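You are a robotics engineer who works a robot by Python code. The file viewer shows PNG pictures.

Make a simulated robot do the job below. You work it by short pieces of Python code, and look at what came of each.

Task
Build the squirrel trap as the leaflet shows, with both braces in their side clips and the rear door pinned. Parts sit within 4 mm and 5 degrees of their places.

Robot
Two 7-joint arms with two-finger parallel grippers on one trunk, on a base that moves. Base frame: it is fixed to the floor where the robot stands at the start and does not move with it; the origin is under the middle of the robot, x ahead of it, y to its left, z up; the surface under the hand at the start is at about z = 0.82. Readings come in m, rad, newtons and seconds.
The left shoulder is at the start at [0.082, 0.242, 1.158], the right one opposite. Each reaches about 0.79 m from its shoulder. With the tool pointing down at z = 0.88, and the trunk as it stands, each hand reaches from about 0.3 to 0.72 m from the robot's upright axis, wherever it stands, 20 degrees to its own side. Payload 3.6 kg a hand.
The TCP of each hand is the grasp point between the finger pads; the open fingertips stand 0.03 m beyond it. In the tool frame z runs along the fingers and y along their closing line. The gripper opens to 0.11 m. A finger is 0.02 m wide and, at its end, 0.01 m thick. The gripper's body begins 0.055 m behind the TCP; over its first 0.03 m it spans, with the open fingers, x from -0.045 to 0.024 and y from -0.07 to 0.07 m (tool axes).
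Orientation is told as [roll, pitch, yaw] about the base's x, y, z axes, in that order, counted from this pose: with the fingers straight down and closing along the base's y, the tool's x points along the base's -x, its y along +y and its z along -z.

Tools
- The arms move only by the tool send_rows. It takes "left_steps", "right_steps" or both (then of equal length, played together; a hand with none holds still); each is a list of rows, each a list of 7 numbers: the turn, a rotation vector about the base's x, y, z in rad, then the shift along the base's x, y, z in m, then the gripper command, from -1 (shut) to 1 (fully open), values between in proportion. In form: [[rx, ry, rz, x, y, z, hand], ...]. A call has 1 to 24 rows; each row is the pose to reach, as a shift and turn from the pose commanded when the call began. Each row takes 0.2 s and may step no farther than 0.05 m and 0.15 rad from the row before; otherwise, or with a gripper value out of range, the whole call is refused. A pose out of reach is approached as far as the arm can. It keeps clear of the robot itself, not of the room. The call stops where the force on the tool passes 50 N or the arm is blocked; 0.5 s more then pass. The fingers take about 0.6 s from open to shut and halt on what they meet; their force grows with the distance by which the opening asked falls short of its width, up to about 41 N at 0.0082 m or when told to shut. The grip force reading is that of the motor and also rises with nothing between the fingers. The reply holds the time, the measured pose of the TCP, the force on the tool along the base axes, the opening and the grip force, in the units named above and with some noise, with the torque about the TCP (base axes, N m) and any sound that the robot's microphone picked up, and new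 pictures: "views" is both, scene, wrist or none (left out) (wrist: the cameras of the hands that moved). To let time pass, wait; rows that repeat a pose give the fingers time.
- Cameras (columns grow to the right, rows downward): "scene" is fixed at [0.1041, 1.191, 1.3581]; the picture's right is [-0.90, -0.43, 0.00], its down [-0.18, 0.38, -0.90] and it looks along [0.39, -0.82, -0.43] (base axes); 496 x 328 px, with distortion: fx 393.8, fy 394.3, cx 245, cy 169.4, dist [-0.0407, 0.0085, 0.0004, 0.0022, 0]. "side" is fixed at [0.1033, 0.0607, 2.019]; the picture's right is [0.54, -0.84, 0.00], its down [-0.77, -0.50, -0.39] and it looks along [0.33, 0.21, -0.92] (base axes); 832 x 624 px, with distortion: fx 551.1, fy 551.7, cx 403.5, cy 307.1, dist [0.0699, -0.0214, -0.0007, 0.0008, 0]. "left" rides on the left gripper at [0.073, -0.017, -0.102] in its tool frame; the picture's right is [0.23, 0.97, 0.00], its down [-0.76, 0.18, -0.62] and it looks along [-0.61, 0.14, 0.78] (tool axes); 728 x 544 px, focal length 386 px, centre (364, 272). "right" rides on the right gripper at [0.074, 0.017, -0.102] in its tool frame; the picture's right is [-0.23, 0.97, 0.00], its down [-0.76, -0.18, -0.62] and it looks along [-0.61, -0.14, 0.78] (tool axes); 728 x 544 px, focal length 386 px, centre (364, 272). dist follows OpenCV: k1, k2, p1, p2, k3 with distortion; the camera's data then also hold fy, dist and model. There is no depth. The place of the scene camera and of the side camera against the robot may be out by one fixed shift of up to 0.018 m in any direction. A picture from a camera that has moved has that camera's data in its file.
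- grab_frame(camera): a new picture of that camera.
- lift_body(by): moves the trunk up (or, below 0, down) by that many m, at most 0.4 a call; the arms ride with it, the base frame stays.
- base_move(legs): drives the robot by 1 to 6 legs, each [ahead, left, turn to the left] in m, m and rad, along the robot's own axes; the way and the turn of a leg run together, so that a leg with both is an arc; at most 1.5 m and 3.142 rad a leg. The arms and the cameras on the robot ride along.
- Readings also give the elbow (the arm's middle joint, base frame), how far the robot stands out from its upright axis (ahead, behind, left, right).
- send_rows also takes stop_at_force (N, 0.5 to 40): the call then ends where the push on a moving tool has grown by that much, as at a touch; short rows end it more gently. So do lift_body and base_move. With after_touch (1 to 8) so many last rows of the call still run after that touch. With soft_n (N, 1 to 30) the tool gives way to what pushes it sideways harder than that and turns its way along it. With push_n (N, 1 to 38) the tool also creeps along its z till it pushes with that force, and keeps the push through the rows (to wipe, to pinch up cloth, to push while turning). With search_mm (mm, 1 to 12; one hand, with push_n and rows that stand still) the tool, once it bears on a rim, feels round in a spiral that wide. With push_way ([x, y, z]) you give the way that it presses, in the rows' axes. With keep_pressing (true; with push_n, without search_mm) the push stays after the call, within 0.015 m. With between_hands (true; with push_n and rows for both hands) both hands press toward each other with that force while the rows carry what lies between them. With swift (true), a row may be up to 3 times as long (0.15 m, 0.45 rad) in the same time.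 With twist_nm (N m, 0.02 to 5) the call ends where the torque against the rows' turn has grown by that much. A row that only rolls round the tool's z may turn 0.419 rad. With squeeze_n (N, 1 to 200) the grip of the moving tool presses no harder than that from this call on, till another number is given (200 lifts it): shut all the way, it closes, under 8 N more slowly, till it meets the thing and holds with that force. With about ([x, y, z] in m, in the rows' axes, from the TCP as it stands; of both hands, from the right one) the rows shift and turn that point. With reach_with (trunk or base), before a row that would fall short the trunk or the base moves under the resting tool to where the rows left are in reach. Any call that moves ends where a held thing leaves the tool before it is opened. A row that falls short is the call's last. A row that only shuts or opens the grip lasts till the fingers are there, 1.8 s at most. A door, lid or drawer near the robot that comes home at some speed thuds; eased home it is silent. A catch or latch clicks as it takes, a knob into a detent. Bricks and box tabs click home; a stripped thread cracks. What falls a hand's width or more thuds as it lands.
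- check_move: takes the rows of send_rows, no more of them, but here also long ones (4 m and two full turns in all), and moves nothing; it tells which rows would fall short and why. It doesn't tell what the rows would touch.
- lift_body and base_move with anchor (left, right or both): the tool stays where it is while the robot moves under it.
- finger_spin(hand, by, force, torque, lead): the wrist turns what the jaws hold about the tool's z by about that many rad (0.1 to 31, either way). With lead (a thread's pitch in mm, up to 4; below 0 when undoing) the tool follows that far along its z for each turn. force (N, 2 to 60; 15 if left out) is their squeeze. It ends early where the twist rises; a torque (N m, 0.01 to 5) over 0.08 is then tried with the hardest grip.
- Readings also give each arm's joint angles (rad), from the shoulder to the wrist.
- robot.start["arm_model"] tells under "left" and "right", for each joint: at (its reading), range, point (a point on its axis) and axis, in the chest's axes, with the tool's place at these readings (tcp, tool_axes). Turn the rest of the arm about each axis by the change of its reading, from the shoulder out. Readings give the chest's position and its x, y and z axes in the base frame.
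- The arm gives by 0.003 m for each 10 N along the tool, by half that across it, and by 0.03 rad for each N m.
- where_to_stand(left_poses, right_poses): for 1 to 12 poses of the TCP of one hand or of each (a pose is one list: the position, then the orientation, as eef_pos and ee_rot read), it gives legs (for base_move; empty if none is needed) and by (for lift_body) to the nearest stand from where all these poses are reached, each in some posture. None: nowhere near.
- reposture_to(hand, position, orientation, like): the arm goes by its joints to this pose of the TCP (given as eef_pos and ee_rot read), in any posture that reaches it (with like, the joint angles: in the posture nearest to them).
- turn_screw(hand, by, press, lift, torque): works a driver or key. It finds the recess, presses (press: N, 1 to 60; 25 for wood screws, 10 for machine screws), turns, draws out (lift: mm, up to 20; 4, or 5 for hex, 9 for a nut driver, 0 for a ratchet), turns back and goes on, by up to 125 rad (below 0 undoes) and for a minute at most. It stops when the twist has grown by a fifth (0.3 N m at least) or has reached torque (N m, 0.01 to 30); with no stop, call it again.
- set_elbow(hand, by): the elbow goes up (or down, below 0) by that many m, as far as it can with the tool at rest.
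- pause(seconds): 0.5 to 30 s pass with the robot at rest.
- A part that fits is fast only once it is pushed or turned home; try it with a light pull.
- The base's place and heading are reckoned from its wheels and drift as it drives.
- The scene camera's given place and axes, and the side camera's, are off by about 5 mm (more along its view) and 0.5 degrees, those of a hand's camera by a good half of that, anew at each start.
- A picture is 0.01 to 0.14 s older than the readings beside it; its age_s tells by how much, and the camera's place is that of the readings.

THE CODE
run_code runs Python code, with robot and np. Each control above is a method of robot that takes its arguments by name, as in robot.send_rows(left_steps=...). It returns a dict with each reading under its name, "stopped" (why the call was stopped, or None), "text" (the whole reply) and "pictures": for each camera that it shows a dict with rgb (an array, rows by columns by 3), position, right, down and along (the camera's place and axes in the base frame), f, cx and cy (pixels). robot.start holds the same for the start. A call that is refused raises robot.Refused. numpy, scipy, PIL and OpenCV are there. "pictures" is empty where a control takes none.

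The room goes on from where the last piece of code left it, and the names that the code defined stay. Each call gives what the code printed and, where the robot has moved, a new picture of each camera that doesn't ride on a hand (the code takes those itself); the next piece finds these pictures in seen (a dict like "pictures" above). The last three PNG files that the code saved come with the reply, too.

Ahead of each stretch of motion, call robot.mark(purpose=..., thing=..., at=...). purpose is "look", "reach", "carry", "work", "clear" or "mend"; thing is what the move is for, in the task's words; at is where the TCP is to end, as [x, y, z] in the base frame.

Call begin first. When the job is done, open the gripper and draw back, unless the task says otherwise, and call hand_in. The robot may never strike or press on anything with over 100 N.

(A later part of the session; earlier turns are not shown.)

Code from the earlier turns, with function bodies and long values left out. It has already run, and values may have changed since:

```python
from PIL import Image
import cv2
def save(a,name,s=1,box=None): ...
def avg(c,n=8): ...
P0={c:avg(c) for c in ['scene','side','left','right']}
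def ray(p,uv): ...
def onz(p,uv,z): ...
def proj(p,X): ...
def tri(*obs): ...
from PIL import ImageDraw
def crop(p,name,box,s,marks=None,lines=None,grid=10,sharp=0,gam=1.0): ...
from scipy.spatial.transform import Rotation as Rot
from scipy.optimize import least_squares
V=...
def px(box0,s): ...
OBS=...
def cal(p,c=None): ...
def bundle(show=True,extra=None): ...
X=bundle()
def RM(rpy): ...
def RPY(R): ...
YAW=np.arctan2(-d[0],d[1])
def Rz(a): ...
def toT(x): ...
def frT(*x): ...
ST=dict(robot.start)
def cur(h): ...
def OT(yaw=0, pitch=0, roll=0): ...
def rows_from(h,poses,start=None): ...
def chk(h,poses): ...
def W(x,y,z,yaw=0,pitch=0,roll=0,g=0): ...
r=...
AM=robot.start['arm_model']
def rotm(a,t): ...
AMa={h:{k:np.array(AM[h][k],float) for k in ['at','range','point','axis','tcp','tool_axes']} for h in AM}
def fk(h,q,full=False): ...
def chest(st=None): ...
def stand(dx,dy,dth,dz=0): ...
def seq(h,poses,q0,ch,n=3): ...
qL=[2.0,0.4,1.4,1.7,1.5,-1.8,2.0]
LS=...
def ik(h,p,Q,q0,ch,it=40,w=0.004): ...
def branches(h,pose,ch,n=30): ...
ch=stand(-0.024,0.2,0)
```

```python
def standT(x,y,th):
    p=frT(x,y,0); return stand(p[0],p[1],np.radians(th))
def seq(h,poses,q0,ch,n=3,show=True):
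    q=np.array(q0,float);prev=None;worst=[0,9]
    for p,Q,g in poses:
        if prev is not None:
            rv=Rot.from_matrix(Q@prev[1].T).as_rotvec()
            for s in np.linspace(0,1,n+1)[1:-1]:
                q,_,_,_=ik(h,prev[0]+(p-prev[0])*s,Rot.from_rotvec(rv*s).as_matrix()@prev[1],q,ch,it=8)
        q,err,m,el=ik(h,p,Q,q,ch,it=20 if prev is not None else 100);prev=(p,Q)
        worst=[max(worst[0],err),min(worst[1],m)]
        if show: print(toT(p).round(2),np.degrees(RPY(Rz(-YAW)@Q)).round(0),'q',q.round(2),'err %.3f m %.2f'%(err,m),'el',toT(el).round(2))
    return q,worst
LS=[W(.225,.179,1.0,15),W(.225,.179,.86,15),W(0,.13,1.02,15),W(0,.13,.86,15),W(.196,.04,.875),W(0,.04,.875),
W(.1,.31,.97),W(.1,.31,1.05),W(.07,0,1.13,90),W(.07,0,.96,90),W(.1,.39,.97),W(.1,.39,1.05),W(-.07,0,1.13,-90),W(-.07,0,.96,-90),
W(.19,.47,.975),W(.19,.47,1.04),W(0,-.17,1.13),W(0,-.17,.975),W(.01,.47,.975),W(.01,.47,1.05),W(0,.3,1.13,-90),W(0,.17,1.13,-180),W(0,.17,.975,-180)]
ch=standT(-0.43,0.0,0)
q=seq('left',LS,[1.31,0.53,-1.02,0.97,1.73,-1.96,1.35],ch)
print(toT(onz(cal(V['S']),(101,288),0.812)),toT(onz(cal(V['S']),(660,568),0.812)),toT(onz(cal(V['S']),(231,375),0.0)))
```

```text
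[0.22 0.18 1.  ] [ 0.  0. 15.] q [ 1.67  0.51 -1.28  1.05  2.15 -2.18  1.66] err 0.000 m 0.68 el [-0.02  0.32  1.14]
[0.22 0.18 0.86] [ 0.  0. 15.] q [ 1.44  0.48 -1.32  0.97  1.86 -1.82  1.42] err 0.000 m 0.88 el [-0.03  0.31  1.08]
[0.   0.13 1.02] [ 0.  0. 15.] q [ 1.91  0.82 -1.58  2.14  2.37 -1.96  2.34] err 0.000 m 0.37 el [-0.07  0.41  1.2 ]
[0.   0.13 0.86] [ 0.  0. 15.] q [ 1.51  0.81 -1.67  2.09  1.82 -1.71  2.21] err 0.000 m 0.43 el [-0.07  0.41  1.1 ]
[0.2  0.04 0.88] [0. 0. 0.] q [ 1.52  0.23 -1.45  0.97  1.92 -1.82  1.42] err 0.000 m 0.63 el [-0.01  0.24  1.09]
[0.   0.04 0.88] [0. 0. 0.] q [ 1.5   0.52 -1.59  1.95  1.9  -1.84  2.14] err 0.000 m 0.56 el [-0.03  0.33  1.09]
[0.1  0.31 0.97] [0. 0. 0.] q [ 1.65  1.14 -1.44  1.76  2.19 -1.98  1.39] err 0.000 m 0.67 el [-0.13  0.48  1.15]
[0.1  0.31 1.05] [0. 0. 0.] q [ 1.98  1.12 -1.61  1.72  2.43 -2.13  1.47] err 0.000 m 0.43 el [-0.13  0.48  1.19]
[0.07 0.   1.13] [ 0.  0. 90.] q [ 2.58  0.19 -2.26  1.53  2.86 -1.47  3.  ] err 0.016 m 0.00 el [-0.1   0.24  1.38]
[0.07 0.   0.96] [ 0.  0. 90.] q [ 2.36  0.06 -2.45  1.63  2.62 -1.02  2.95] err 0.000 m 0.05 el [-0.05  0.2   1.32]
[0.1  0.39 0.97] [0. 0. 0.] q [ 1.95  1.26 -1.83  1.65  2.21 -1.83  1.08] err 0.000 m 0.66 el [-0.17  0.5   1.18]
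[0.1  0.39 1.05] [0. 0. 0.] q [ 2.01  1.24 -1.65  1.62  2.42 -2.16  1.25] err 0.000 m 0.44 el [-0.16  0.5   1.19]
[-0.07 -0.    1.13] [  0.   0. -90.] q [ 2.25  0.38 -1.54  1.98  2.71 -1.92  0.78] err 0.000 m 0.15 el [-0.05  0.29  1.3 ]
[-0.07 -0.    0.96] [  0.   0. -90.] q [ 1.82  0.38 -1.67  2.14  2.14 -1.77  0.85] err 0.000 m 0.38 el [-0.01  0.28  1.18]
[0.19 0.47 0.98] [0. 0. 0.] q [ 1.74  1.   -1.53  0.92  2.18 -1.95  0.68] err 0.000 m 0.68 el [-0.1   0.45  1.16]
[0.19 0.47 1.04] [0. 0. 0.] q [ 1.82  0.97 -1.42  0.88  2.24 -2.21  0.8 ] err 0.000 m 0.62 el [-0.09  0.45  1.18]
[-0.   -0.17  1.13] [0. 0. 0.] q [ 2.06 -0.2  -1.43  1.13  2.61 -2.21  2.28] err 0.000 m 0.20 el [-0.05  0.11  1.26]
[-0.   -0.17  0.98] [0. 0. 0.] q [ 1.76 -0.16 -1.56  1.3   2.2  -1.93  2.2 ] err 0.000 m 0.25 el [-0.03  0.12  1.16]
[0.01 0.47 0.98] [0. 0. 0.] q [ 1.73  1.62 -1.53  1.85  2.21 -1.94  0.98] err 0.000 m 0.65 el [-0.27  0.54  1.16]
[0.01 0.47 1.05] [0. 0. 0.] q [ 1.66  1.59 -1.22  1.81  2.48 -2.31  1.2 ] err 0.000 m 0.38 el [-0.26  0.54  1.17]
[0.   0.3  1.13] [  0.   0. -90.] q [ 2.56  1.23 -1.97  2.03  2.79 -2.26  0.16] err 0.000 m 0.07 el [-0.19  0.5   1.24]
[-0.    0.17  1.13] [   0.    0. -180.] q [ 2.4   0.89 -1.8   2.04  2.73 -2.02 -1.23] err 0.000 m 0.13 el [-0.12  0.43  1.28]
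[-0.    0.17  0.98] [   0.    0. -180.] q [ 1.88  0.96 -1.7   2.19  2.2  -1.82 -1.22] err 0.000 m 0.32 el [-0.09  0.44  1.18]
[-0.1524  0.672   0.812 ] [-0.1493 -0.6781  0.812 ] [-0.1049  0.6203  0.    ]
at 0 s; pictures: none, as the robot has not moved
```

```python
ch=standT(-0.43,0.0,0)
PRE=W(.165,.16,1.08,8,-18)
qt,e,m,el=ik('left',PRE[0],PRE[1],[1.8,0.55,-1.4,1.2,2.2,-2.1,1.6],ch,it=100); print(qt,e,m,toT(el))
q0=np.array(ST['left_joint angles'])
for s in np.linspace(0,1,9):
    P_,Q_,pts,_=fk('left',q0+(qt-q0)*s,True); print(toT(ch[1]@P_+ch[0]).round(3),np.degrees(RPY(Rz(-YAW)@ch[1]@Q_)).round(0),toT(ch[1]@pts[3]+ch[0]).round(2))
# hand-camera pose in the tool frame, as given
HC={}
for h in ['left','right']:
    p,Q=cur(h); c=P0[h]; HC[h]=(Q.T@(c['position']-p),Q.T@np.array([c['right'],c['down'],c['along']]).T); print(HC[h])
def vcam(h,p,Q):
    t,R=HC[h]; R=Q@R
    return dict(position=p+Q@t,right=R[:,0],down=R[:,1],along=R[:,2],f=386.1,cx=364,cy=272,cam=h)
for pose in [W(-.10,-.37,1.08,0,0,30),W(-.10,-.37,1.08,-10,5,35),W(-.11,-.36,1.08,10,5,25)]:
    c=vcam('right',pose[0],pose[1]); print(toT(c['position']),proj(c,frT([[-.07,-.171,.965],[.07,-.171,.965],[-.07,.171,.965],[.07,.171,.965],[0,0,.82]])).round(0).tolist())
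    q,e,m,el=ik('right',pose[0],pose[1],ST['right_joint angles'],ch,it=100);print(q,e,m,toT(el))
print(frT(-0.43,0,0))
```

```text
[ 1.9052  0.7296 -1.4696  1.6677  2.0945 -2.0267  1.8533] 8.142547674738162e-06 0.7678672406120954 [-0.0518  0.3865  1.2007]
[-0.059  0.313  1.156] [ 0. -0. -7.] [-0.3   0.47  1.36]
[-0.043  0.355  1.144] [-8. -4.  4.] [-0.32  0.51  1.3 ]
[-0.022  0.377  1.118] [-15.  -5.  12.] [-0.31  0.53  1.24]
[0.006 0.376 1.086] [-20.  -3.  16.] [-0.28  0.54  1.19]
[0.041 0.351 1.059] [-22.  -1.  17.] [-0.24  0.53  1.15]
[0.077 0.308 1.043] [-21.  -1.  16.] [-0.18  0.51  1.13]
[0.111 0.257 1.041] [-17.  -3.  13.] [-0.13  0.48  1.14]
[0.14  0.205 1.053] [-10.  -9.  11.] [-0.08  0.44  1.16]
[0.165 0.16  1.08 ] [ -0. -18.   8.] [-0.05  0.39  1.2 ]
(array([ 0.0744, -0.0182, -0.0993]), array([[ 0.2269, -0.7624, -0.606 ],
       [ 0.974 ,  0.1775,  0.1412],
       [-0.0001, -0.6222,  0.7828]]))
(array([ 0.0741,  0.0155, -0.1028]), array([[-0.2264, -0.7606, -0.6085],
       [ 0.974 , -0.1768, -0.1414],
       [-0.0001, -0.6247,  0.7808]]))
[-0.1741 -0.408   1.1767] [[527.0, 100.0], [523.0, 251.0], [783.0, -21.0], [732.0, 122.0], [532.0, 97.0]]
[ 1.8803  1.4749 -1.4003  2.1564 -1.5701  1.8032 -3.002 ] 0.039692430954855196 4.440892098500626e-16 [-0.3583 -0.5612  1.1702]
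[-0.1727 -0.4041  1.1792] [[500.0, 66.0], [530.0, 216.0], [741.0, -121.0], [720.0, 37.0], [508.0, 61.0]]
[ 0.9259  1.4742 -0.4365  2.0623 -1.5636  1.8916 -3.002 ] 0.009877710547242739 4.440892098500626e-16 [-0.3674 -0.5616  1.1445]
[-0.169  -0.4002  1.1858] [[538.0, 178.0], [521.0, 323.0], [799.0, 109.0], [746.0, 233.0], [550.0, 179.0]]
[ 2.2344  1.361  -1.7728  2.2093 -1.5713  1.8546 -3.002 ] 0.061322277772500246 7.105427357601002e-15 [-0.33   -0.5559  1.1959]
[-0.0284  0.255   0.    ]
at 0 s; pictures: none, as the robot has not moved
```

```python
def upd(r,show=True):
    for k,v in r.items():
        if k!='pictures': ST[k]=v
    if show: print(r['text'])
    return r
robot.mark(purpose='reach',thing='bait cup',at=[float(x) for x in frT(.225,.179,.86)])
r=upd(robot.base_move(legs=[[-0.028,0.255,0.0]]))
def snap(name,c,n=6):
    p=avg(c,n); p['cam']=c; p['stand']=STAND
    if c in('left','right'):
        p['tcp']=cur(c)
        P_,Q=cur(c); print(name,'cam in tool',Q.T@(p['position']-P_))
    V[name]=p; return p
STAND=1
snap('L1','left');snap('R1','right');snap('S1','side');snap('C1','scene')
print(V['S1']['position'],V['C1']['position'])
crop(V['L1'],'a.png',(0,0,728,400),2,grid=20);crop(V['R1'],'b.png',(0,0,728,400),2,grid=20)
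```

```text
time_s: 2.6
left_eef_pos: [0.3036, 0.6122, 1.1561]
left_ee_rot: [0.0, 0.0, 0.004]
left_force: [-0.4, 1.0, 0.6]
left_ft_torque: [-0.06, 0.02, -0.01]
left_opening: 0.1103
left_grip_force: 0.0
left_joint angles: [0.367, 2.258, 0.12, 2.168, 2.855, -1.749, 1.065]
left_elbow: [0.0392, 0.7403, 1.3593]
right_eef_pos: [0.3186, 0.2839, 1.1474]
right_ee_rot: [0.0, 0.002, 0.004]
right_force: [-0.2, -0.9, -0.1]
right_ft_torque: [-0.02, 0.01, 0.0]
right_opening: 0.1098
right_grip_force: 0.0
right_joint angles: [2.353, 0.161, -1.585, 1.806, -1.545, 1.836, -2.098]
right_elbow: [0.3114, -0.0079, 1.337]
trunk travel left (down, up): [-0.274, 0.489]
robot x, y, heading: [-0.0278, 0.2538, 0.003]
stands out: [0.418, 0.288, 0.56, 0.314]
chest position: [0.0335, 0.2572, 1.1605]
chest axes: [[0.9851, 0.0033, -0.172], [-0.0034, 1.0, -0.0005], [0.172, 0.0011, 0.9851]]
L1 cam in tool [ 0.0746 -0.016  -0.1017]
R1 cam in tool [ 0.074   0.017  -0.1008]
[0.1033 0.0607 2.019 ] [0.1041 1.1911 1.3581]
at 3 s; pictures: scene, side, a.png, b.png
```

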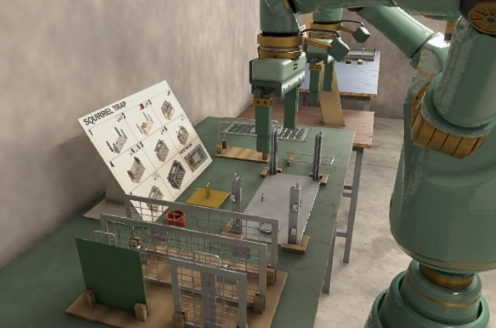

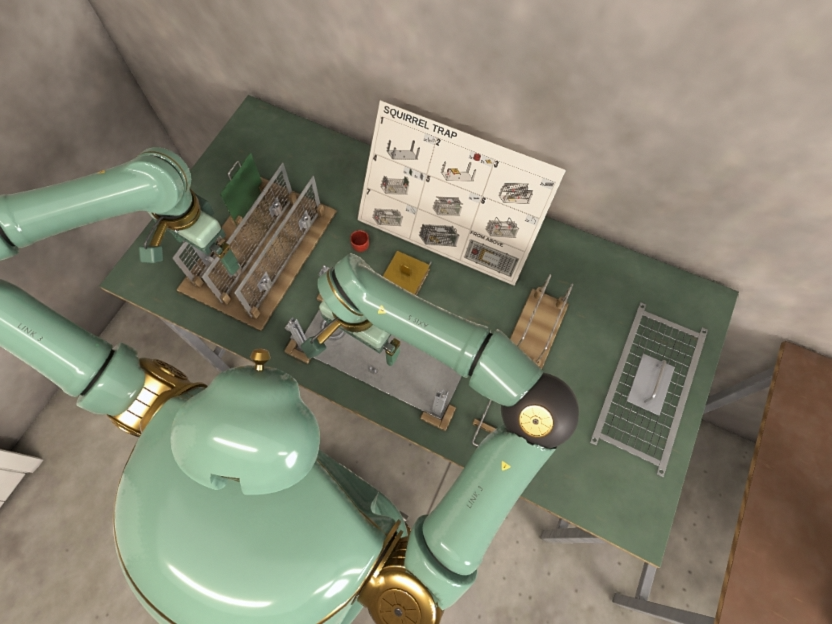

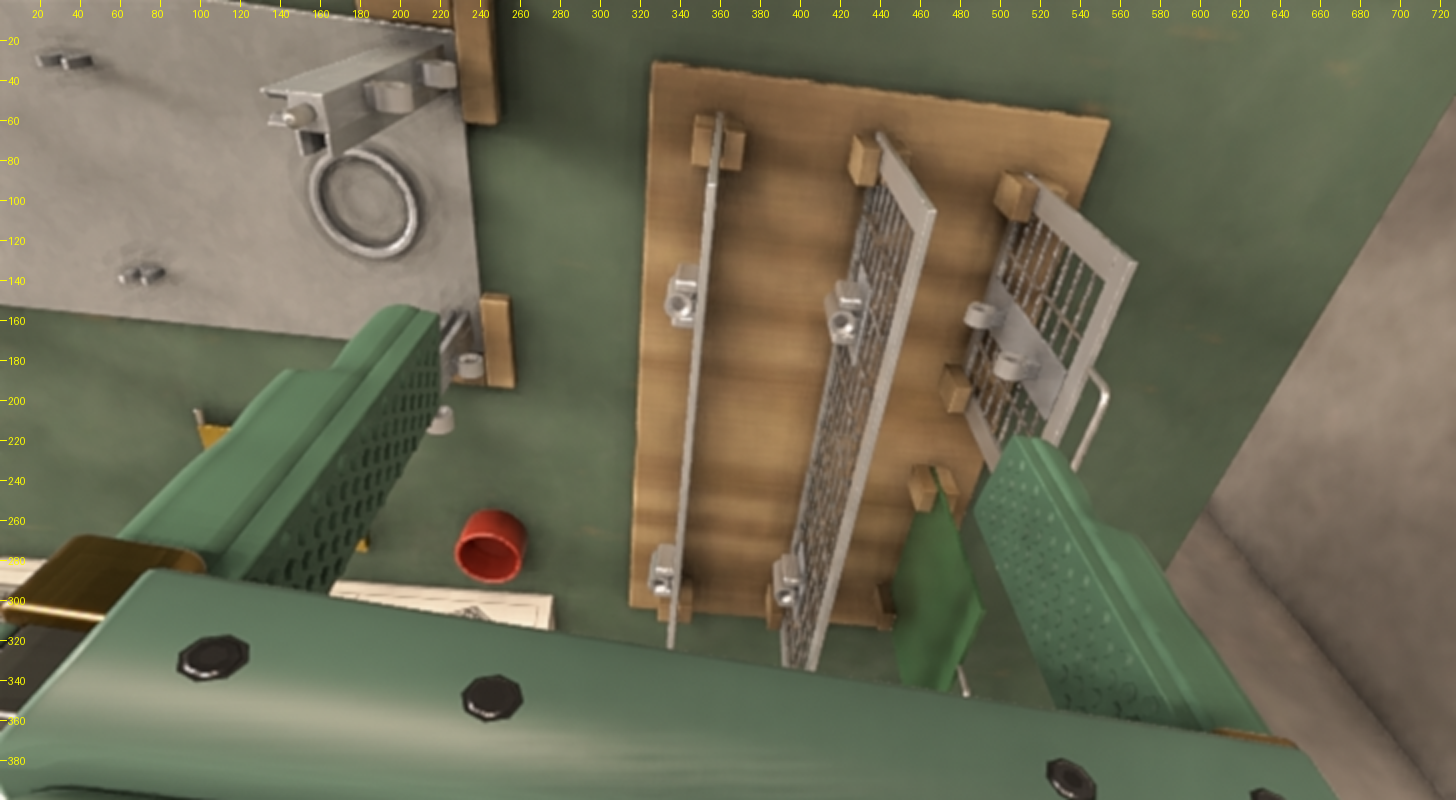

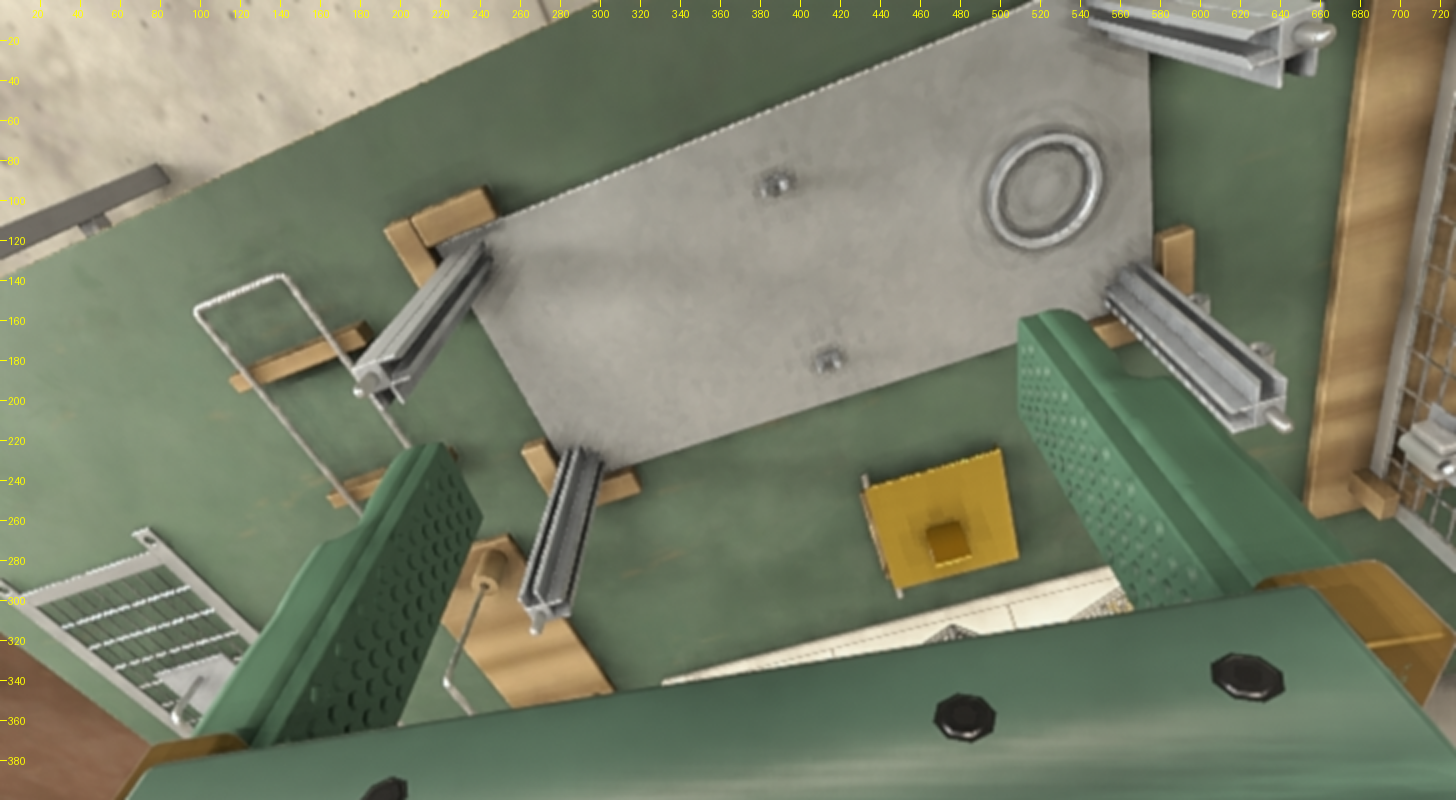

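```python
LOG=[dict(robot.start),dict(ST)]
CMD={h:cur(h) for h in ['left','right']}
GR={'left':1.0,'right':1.0}
def G(w): return float(np.clip(w/0.055-1,-1,1))
def upd(r,show=True,hands=('left','right')):
    for k,v in r.items():
        if k!='pictures': ST[k]=v
    LOG.append({k:v for k,v in r.items() if k!='pictures'})
    if show:
        print('t',r.get('time_s'),'stopped:',r.get('stopped'))
        for h in hands:
            p,Q=cur(h)
            print(' ',h,'T',toT(p),'rpy',np.degrees(RPY(Rz(-YAW)@Q)).round(2),'F',r.get(h+'_force'),'M',r.get(h+'_ft_torque'),'open',r.get(h+'_opening'),'grip',r.get(h+'_grip_force'),'q',r.get(h+'_joint angles'))
        known=('time_s','left_','right_','trunk travel','robot x','stands out','chest')
        for l in r['text'].split('\n'):
            if not l.startswith(known) and l.strip(): print('  >',l)
    return r
def plan(h,wps,v=0.04,w=0.12,blend=0.8,start=None,n=None,g0=None):
    p0,Q0=start if start is not None else CMD[h]
    pts=[(p0,Q0,GR[h] if g0 is None else g0)]+list(wps); D=[];ds=0.02
    for (pa,Qa,ga),(pb,Qb,gb) in zip(pts[:-1],pts[1:]):
        rv=Rot.from_matrix(Qb@Qa.T).as_rotvec(); c=max(np.linalg.norm(pb-pa)/v,np.linalg.norm(rv)/w,1e-6); m=max(1,int(np.ceil(c/ds)))
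        s=np.arange(1,m+1)/m
        q=(Rot.from_rotvec(np.outer(s,rv))*Rot.from_matrix(Qa@Q0.T)).as_quat()
        D.append(np.c_[pa+np.outer(s,pb-pa),q,ga+s*(gb-ga)])
    D=np.vstack([np.r_[p0,0,0,0,1,pts[0][2]]]+D)
    for i in range(1,len(D)):
        if D[i,3:7]@D[i-1,3:7]<0: D[i,3:7]*=-1
    k=min(int(blend/ds),len(D)-1)
    if k>0 and len(wps)>1:
        E=np.vstack([2*D[0]-D[k:0:-1],D,2*D[-1]-D[-2:-k-2:-1]]); ker=np.ones(2*k+1)/(2*k+1)
        D=np.stack([np.convolve(E[:,j],ker,'valid') for j in range(8)],1)
    C=(len(D)-1)*ds
    N=n or max(2,int(np.ceil(C+1.5)))
    t=(np.arange(N)+.5); wt=np.minimum(1,np.minimum(t,N-t)/1.5); s=np.cumsum(wt)/wt.sum()*(len(D)-1)
    S=np.stack([np.interp(s,np.arange(len(D)),D[:,j]) for j in range(8)],1)
    return [(x[:3],Rot.from_quat(x[3:7]).as_matrix()@Q0,float(np.clip(x[7],-1,1))) for x in S]
def torows(h,poses):
    p0,Q0=CMD[h];out=[];prev=np.zeros(3)
    for p,Q,g in poses:
        rv=Rot.from_matrix(Q@Q0.T).as_rotvec();a=np.linalg.norm(rv)
        if a>1e-6:
            alt=rv*(1-2*np.pi/a)
            if np.linalg.norm(alt-prev)<np.linalg.norm(rv-prev): rv=alt
        prev=rv; out.append([float(x) for x in np.r_[rv,p-p0,g]])
    return out
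def play(paths,show=True,**kw):
    N=max(len(p) for p in paths.values())
    paths={h:p+[p[-1]]*(N-len(p)) for h,p in paths.items()}
    nc=int(np.ceil(N/24)); cuts=np.linspace(0,N,nc+1).round().astype(int)
    for a,b in zip(cuts[:-1],cuts[1:]):
        r=robot.send_rows(**{h+'_steps':torows(h,p[a:b]) for h,p in paths.items()},**kw)
        upd(r,show and (b==N or r['stopped'] is not None),tuple(paths))
        for h,p in paths.items():
            GR[h]=p[b-1][2]
            CMD[h]=cur(h) if (r['stopped'] or kw.get('push_n') or kw.get('soft_n')) else p[b-1][:2]
            LOG[-1][h+'_cmd']=CMD[h]
        if r['stopped']: break
    if show:
        for h in paths:
            p,Q=cur(h); print('  meas-cmd mm',((p-CMD[h][0])@Rz(YAW)*1000).round(1),'deg',np.degrees(Rz(-YAW)@Rot.from_matrix(Q@CMD[h][1].T).as_rotvec()).round(2))
    return r
def go(h,wps,v=0.04,w=0.12,blend=0.8,hold=0,**kw):
    p=plan(h,wps,v,w,blend); return play({h:p+[p[-1]]*hold},**kw)
def dry(h,wps,**kw):
    p=plan(h,wps,**kw); idx=np.unique(np.linspace(0,len(p)-1,min(24,len(p))).round().astype(int))
    print(len(p),'rows;',robot.check_move(**{h+'_steps':torows(h,[p[i] for i in idx])})['text'])
def mark(purpose,thing,w): robot.mark(purpose=purpose,thing=thing,at=[float(x) for x in w[0]])
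PARK=W(.05,-.36,1.08,-235,-16,g=1)
c=vcam('right',PARK[0],PARK[1]); print(toT(c['position']),proj(c,frT([[-.07,-.171,.965],[.07,-.171,.965],[-.07,.171,.965],[.07,.171,.965],[0,0,.82]])).round(0).tolist())
wp=[W(-.03,-.25,1.12,-120,0,g=1),PARK]
dry('right',wp,w=.135)
q=seq('right',[cur('right')+(1,)]+wp,ST['right_joint angles'],chest())
for wv in [W(.04,-.36,1.08,-250,-22,g=1),W(.04,-.35,1.08,-255,-20,g=1)]:
    c=vcam('right',wv[0],wv[1]); print(toT(c['position']),proj(c,frT([[-.07,-.171,.965],[.07,-.171,.965],[-.07,.171,.965],[.07,.171,.965],[0,0,.82]])).round(0).tolist())
```

```text
[ 0.0944 -0.4504  1.1583] [[398.0, 301.0], [251.0, 277.0], [304.0, 407.0], [213.0, 402.0], [292.0, 268.0]]
32 rows; every row is in reach
[-0.08 -0.01  1.15] [ 0.  0. -7.] q [ 2.28  0.16 -1.51  1.8  -1.64  1.92 -2.1 ] err 0.000 m 0.56 el [-0.11 -0.3   1.32]
[-0.03 -0.25  1.12] [   0.    0. -120.] q [ 2.21  0.83 -1.63  1.98 -1.89  2.11 -0.73] err 0.000 m 0.54 el [-0.2  -0.48  1.26]
[ 0.05 -0.36  1.08] [  0. -16. 125.] q [ 2.06  0.88 -1.72  1.41 -1.87  2.17  0.66] err 0.000 m 0.69 el [-0.19 -0.49  1.22]
[ 0.0621 -0.466   1.1475] [[443.0, 261.0], [292.0, 262.0], [381.0, 368.0], [297.0, 371.0], [344.0, 239.0]]
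[ 0.0521 -0.4552  1.1512] [[468.0, 258.0], [312.0, 265.0], [411.0, 374.0], [326.0, 380.0], [367.0, 244.0]]
at 3 s; pictures: scene, side
```

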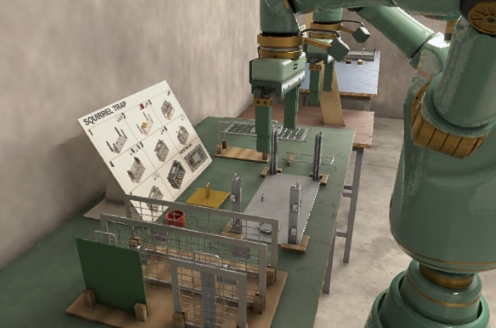

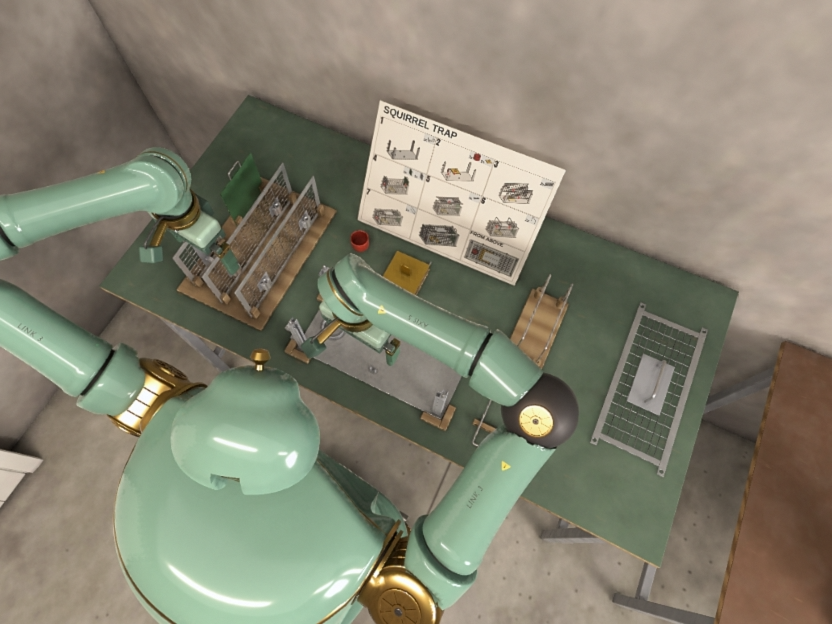

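```python
PARK=W(.035,-.34,1.06,-255,-32,g=1)
c=vcam('right',PARK[0],PARK[1]); print(toT(c['position']),proj(c,frT([[-.07,-.171,.965],[.07,-.171,.965],[-.07,.171,.965],[.07,.171,.965],[0,0,.82]])).round(0).tolist())
wp=[W(-.03,-.22,1.11,-125,0,g=1),PARK]
dry('right',wp,w=.135)
mark('clear','room over the trap base',PARK)
r=go('right',wp,w=.135)
snap('R2','right')
mark('reach','bait cup',W(.225,.179,.86))
qt=[1.905,0.73,-1.47,1.668,2.095,-2.027,1.853]
r=upd(robot.reposture_to(hand='left',position=[float(x) for x in PRE[0]],orientation=[float(x) for x in RPY(PRE[1])],like=qt))
CMD['left']=PRE[:2]
snap('L2','left')
crop(V['L2'],'a.png',(0,0,728,400),2,grid=20);crop(V['R2'],'b.png',(0,0,728,400),2,grid=20)
```

```text
[ 0.0504 -0.4573  1.1079] [[462.0, 220.0], [296.0, 233.0], [400.0, 317.0], [316.0, 325.0], [353.0, 189.0]]
34 rows; every row is in reach
t 11.0 stopped: None
  right T [ 0.0355 -0.3385  1.0597] rpy [ -0.17 -32.14 105.02] F [-0.7, 0.4, -0.1] M [-0.07, 0.0, -0.02] open 0.1098 grip 0.0 q [2.042, 0.988, -1.813, 1.492, -1.442, 1.855, 1.084]
  > right joints allow a turn about the tool's z of: [1.92, -4.014]
  meas-cmd mm [ 0.5  1.5 -0.3] deg [ 0.18 -0.1  -0.07]
R2 cam in tool [ 0.0748  0.0158 -0.1021]
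t 14.8 stopped: None
  left T [0.1653 0.1601 1.0808] rpy [  0.06 -17.82   8.08] F [0.8, -0.4, -0.9] M [-0.01, -0.03, 0.02] open 0.1103 grip 0.1 q [1.915, 0.726, -1.473, 1.669, 2.103, -2.028, 1.857]
  right T [ 0.0352 -0.3388  1.06  ] rpy [ -0.17 -32.14 105.14] F [0.2, 1.1, -0.6] M [0.04, -0.03, -0.02] open 0.1098 grip 0.0 q [2.066, 0.99, -1.833, 1.496, -1.429, 1.855, 1.084]
L2 cam in tool [ 0.074  -0.0174 -0.1013]
at 15 s; pictures: scene, side, a.png, b.png
```

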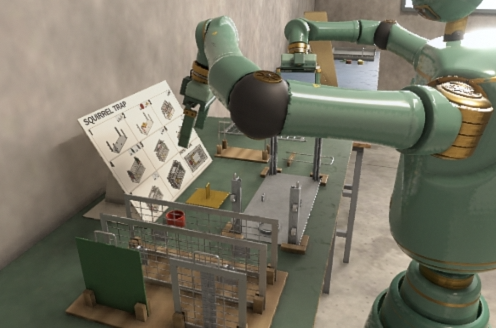

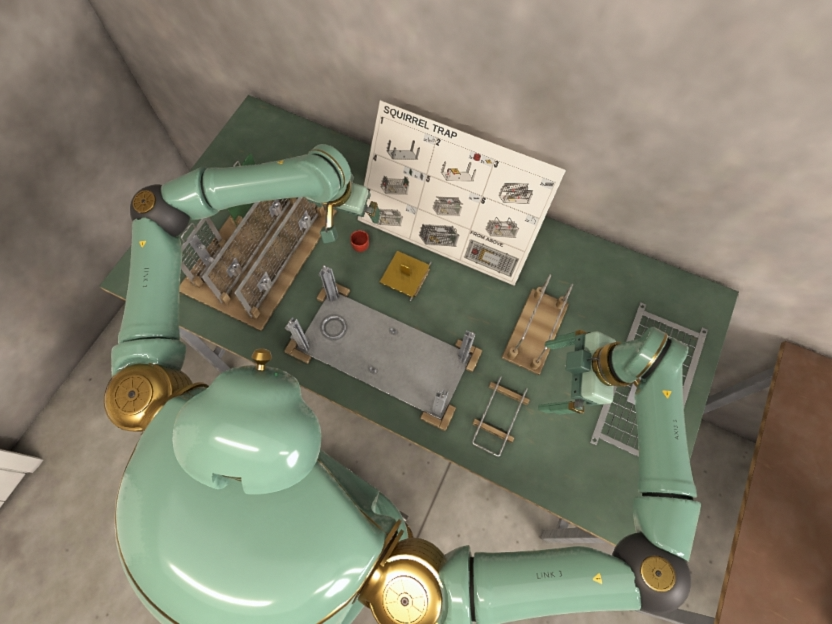

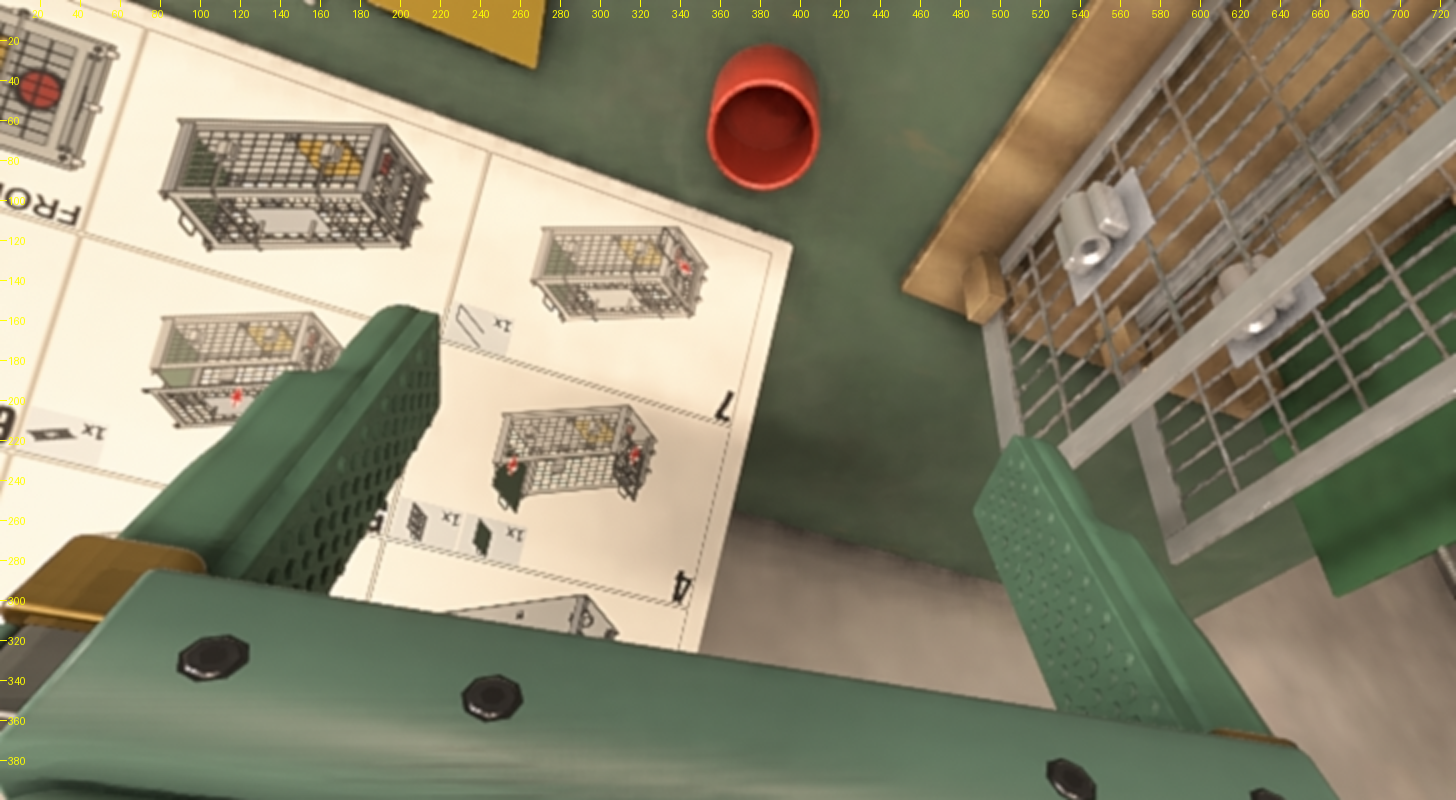

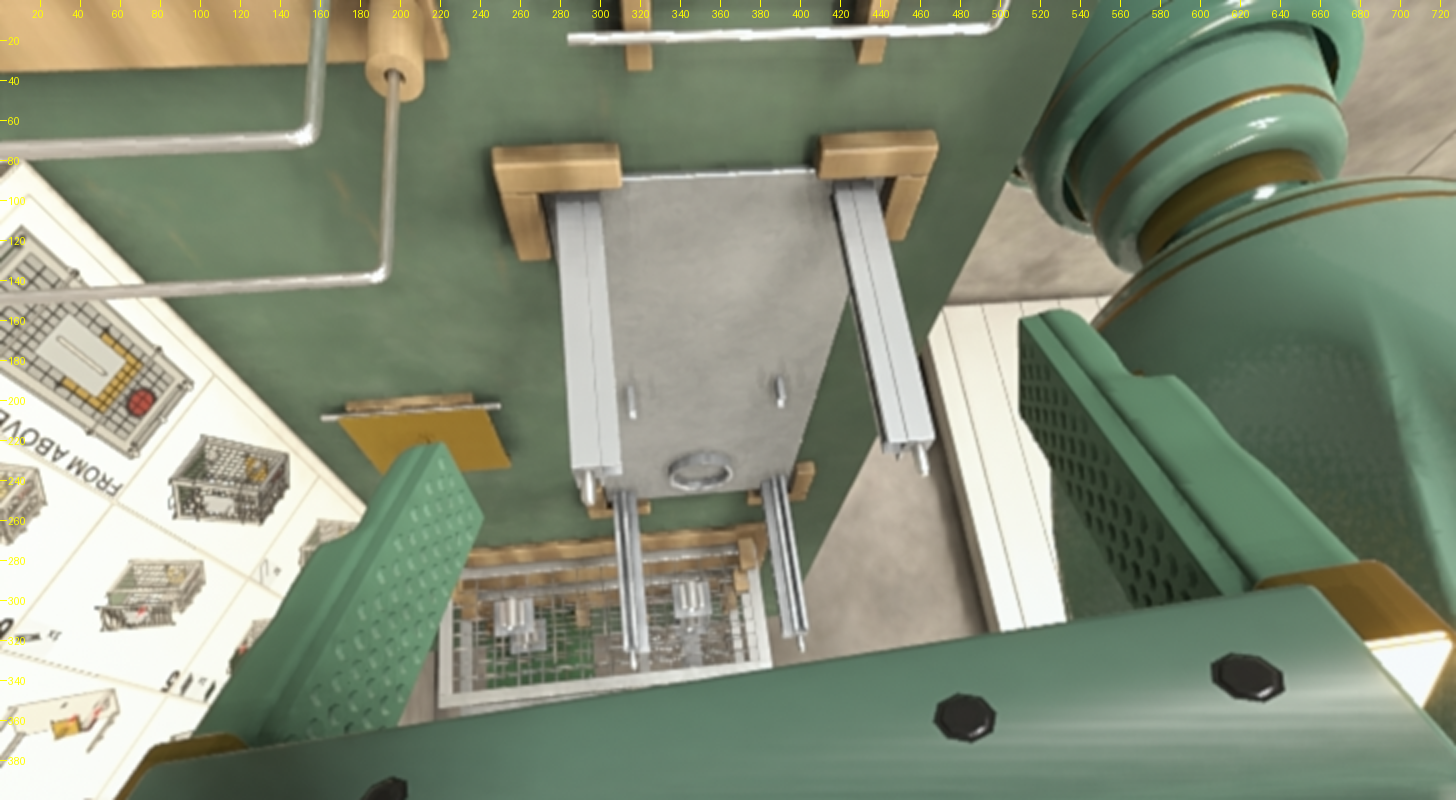

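```python
def rect(p,o,ex,ey,wd,ht,res,sharp=0):
    u,v=np.meshgrid(np.arange(int(wd/res))+.5,np.arange(int(ht/res))+.5)
    Xs=o+u.reshape(-1,1)*res*ex+v.reshape(-1,1)*res*ey
    q=(proj(p,Xs)-.5).astype(np.float32).reshape(u.shape+(2,))
    a=cv2.remap(p['rgb'],q[...,0],q[...,1],cv2.INTER_CUBIC)
    if sharp: a=cv2.addWeighted(a,1+sharp,cv2.GaussianBlur(a,(0,0),4),-sharp,0)
    return a
TL=frT(.435,.2195,1.080);BL=frT(.286,.2195,.815);ex=Rz(YAW)@[0,-1,0];ey=(BL-TL)/np.linalg.norm(BL-TL)
a=rect(cal(V['L2']),TL+ey*.205,ex,ey,.29,.1,.0002,sharp=.8);save(a,'a.png')
a=rect(cal(V['L2']),TL+ey*.205,ex,ey,.14,.1,.0001,sharp=.8);save(a,'b.png')
a=np.hstack([rect(cal(V['L2']),TL+ey*.205+ex*.27,ex,ey,.1,.1,.00015,sharp=.8),rect(cal(V['R2']),TL+ey*.205+ex*.27,ex,ey,.15,.1,.00015,sharp=.8)]);save(a,'c.png')
```

```text
at 15 s; pictures: a.png, b.png, c.png
```

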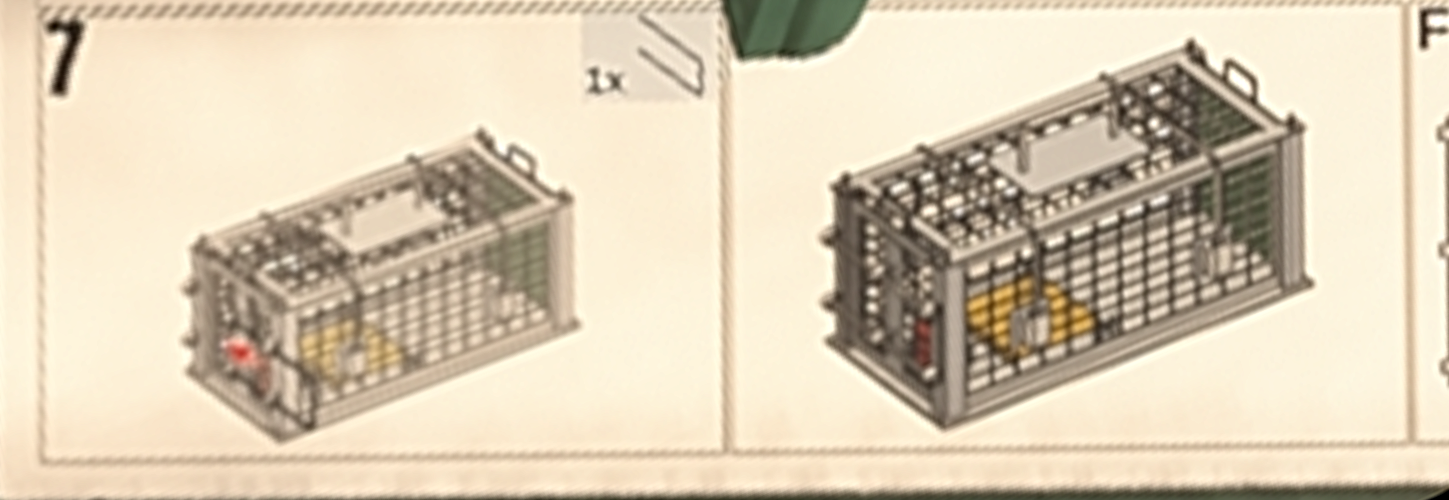

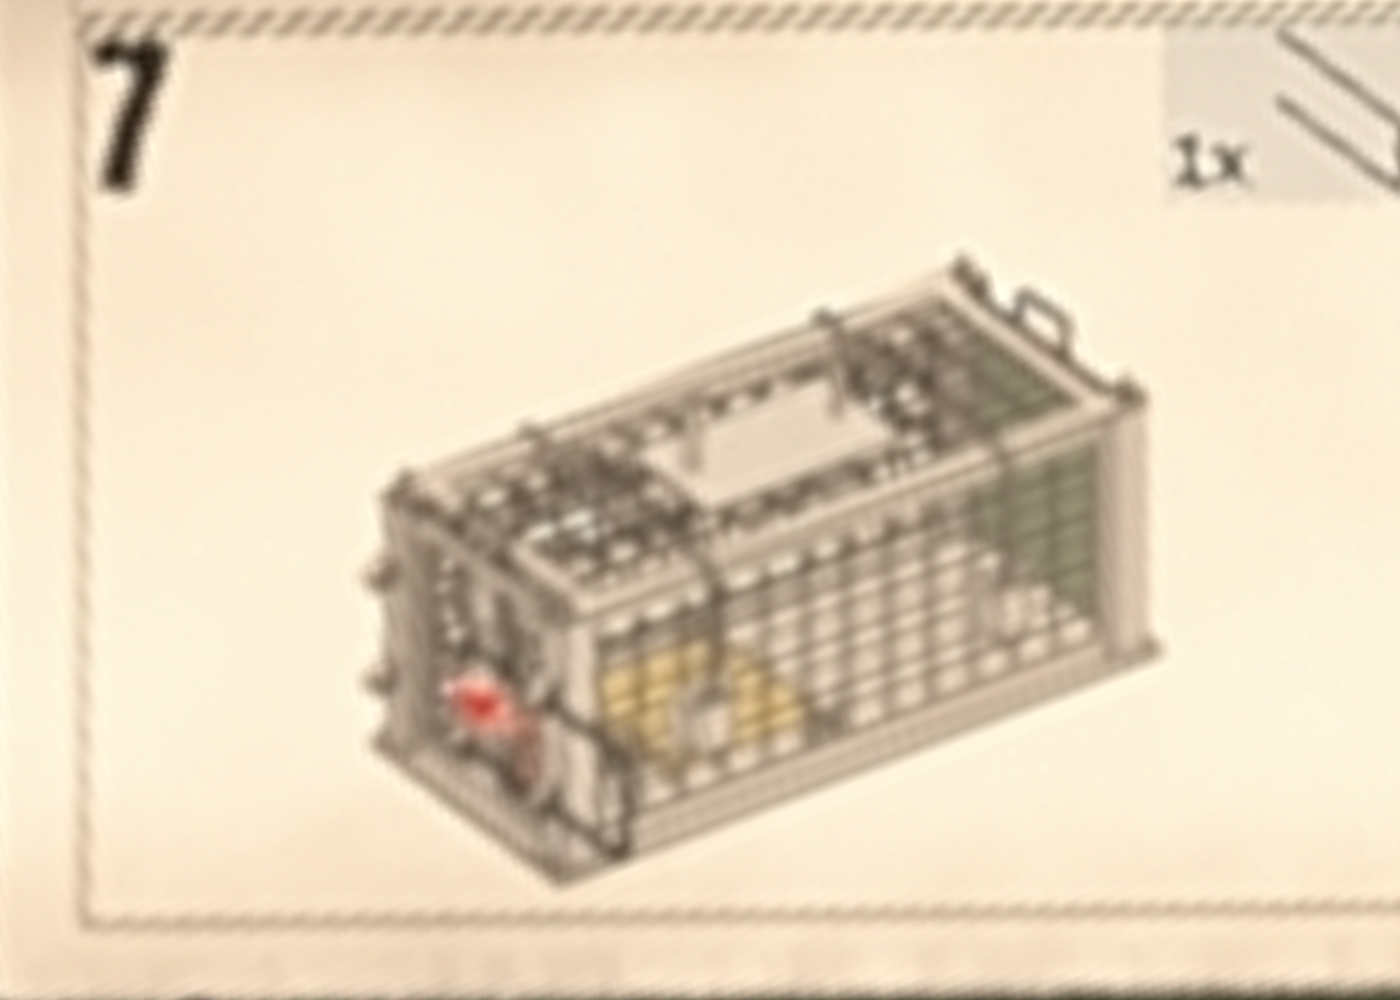

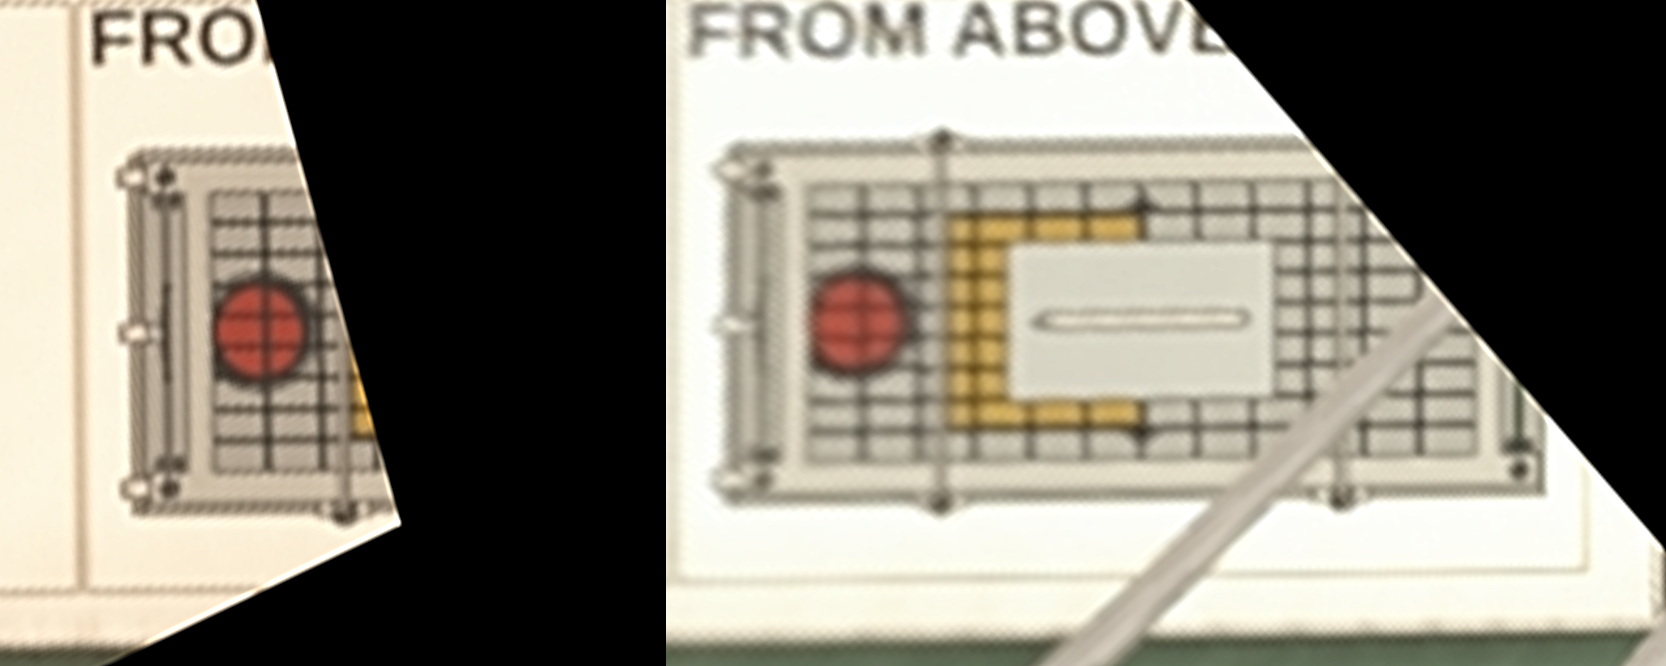

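```python
for v in ['L0','R0']: V[v]['stand']=0; V[v]['tcp']=(np.array(robot.start[V[v]['cam']+'_eef_pos']),RM(robot.start[V[v]['cam']+'_ee_rot']))
for v in ['S','C']: V[v]['stand']=0
def sheet(name,items,half=12,s=8,cols=7,getv=None):
    getv=getv or (lambda v:cal(V[v]))
    cell=2*half*s+8; rows=int(np.ceil(len(items)/cols)); im=Image.new('RGB',(cols*cell,rows*cell)); d=ImageDraw.Draw(im); global SH; SH={}
    for i,(v,n,Xp) in enumerate(items):
        p=getv(v); q=proj(p,Xp)[0] if len(Xp)==3 else np.array(Xp,float)
        M=np.array([[1/s,0,q[0]-half+.5/s-.5],[0,1/s,q[1]-half+.5/s-.5]])
        a=cv2.warpAffine(p['rgb'],M,(2*half*s,2*half*s),flags=cv2.INTER_CUBIC|cv2.WARP_INVERSE_MAP)
        a=cv2.addWeighted(a,1.7,cv2.GaussianBlur(a,(0,0),s*1.2),-.7,0)
        x0,y0=(i%cols)*cell,(i//cols)*cell; im.paste(Image.fromarray(a),(x0,y0)); cx,cy=x0+half*s,y0+half*s
        d.ellipse([cx-1.5,cy-1.5,cx+1.5,cy+1.5],fill=(255,0,255))
        d.text((x0+2,y0+2),f'{v} {n}',fill=(255,255,0)); SH[(v,n)]=(q,cx,cy,s)
    im.save(name)
def take(d):
    for (v,n),(U,W_) in d.items():
        q,cx,cy,s=SH[(v,n)]; OBS.setdefault(n,{})[v]=(q[0]+(U-cx)/s,q[1]+(W_-cy)/s)
it=[('L1',n) for n in ['pegRN','forkN','forkF','axN','lfBL','rackN','rackF','p1N','rdN','gdN']]+[('R1',n) for n in ['pegFN','pegFF','pegRN','pegRF','forkN','forkF','axN','axF','trNL','trFL','tabL','tabR','pinC1','pinC2','sock1N','br1N','lfBR']]+[('R2',n) for n in ['pegFN','pegFF','pegRN','pegRF','axN','axF','trNL','pinA','sock1N','br1N','lfBR']]+[('L2',n) for n in ['trFL','lfBL','rackF','p2F']]
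sheet('a.png',[(v,n,X[n]) for v,n in it])
```

```text
at 15 s; pictures: a.png
```

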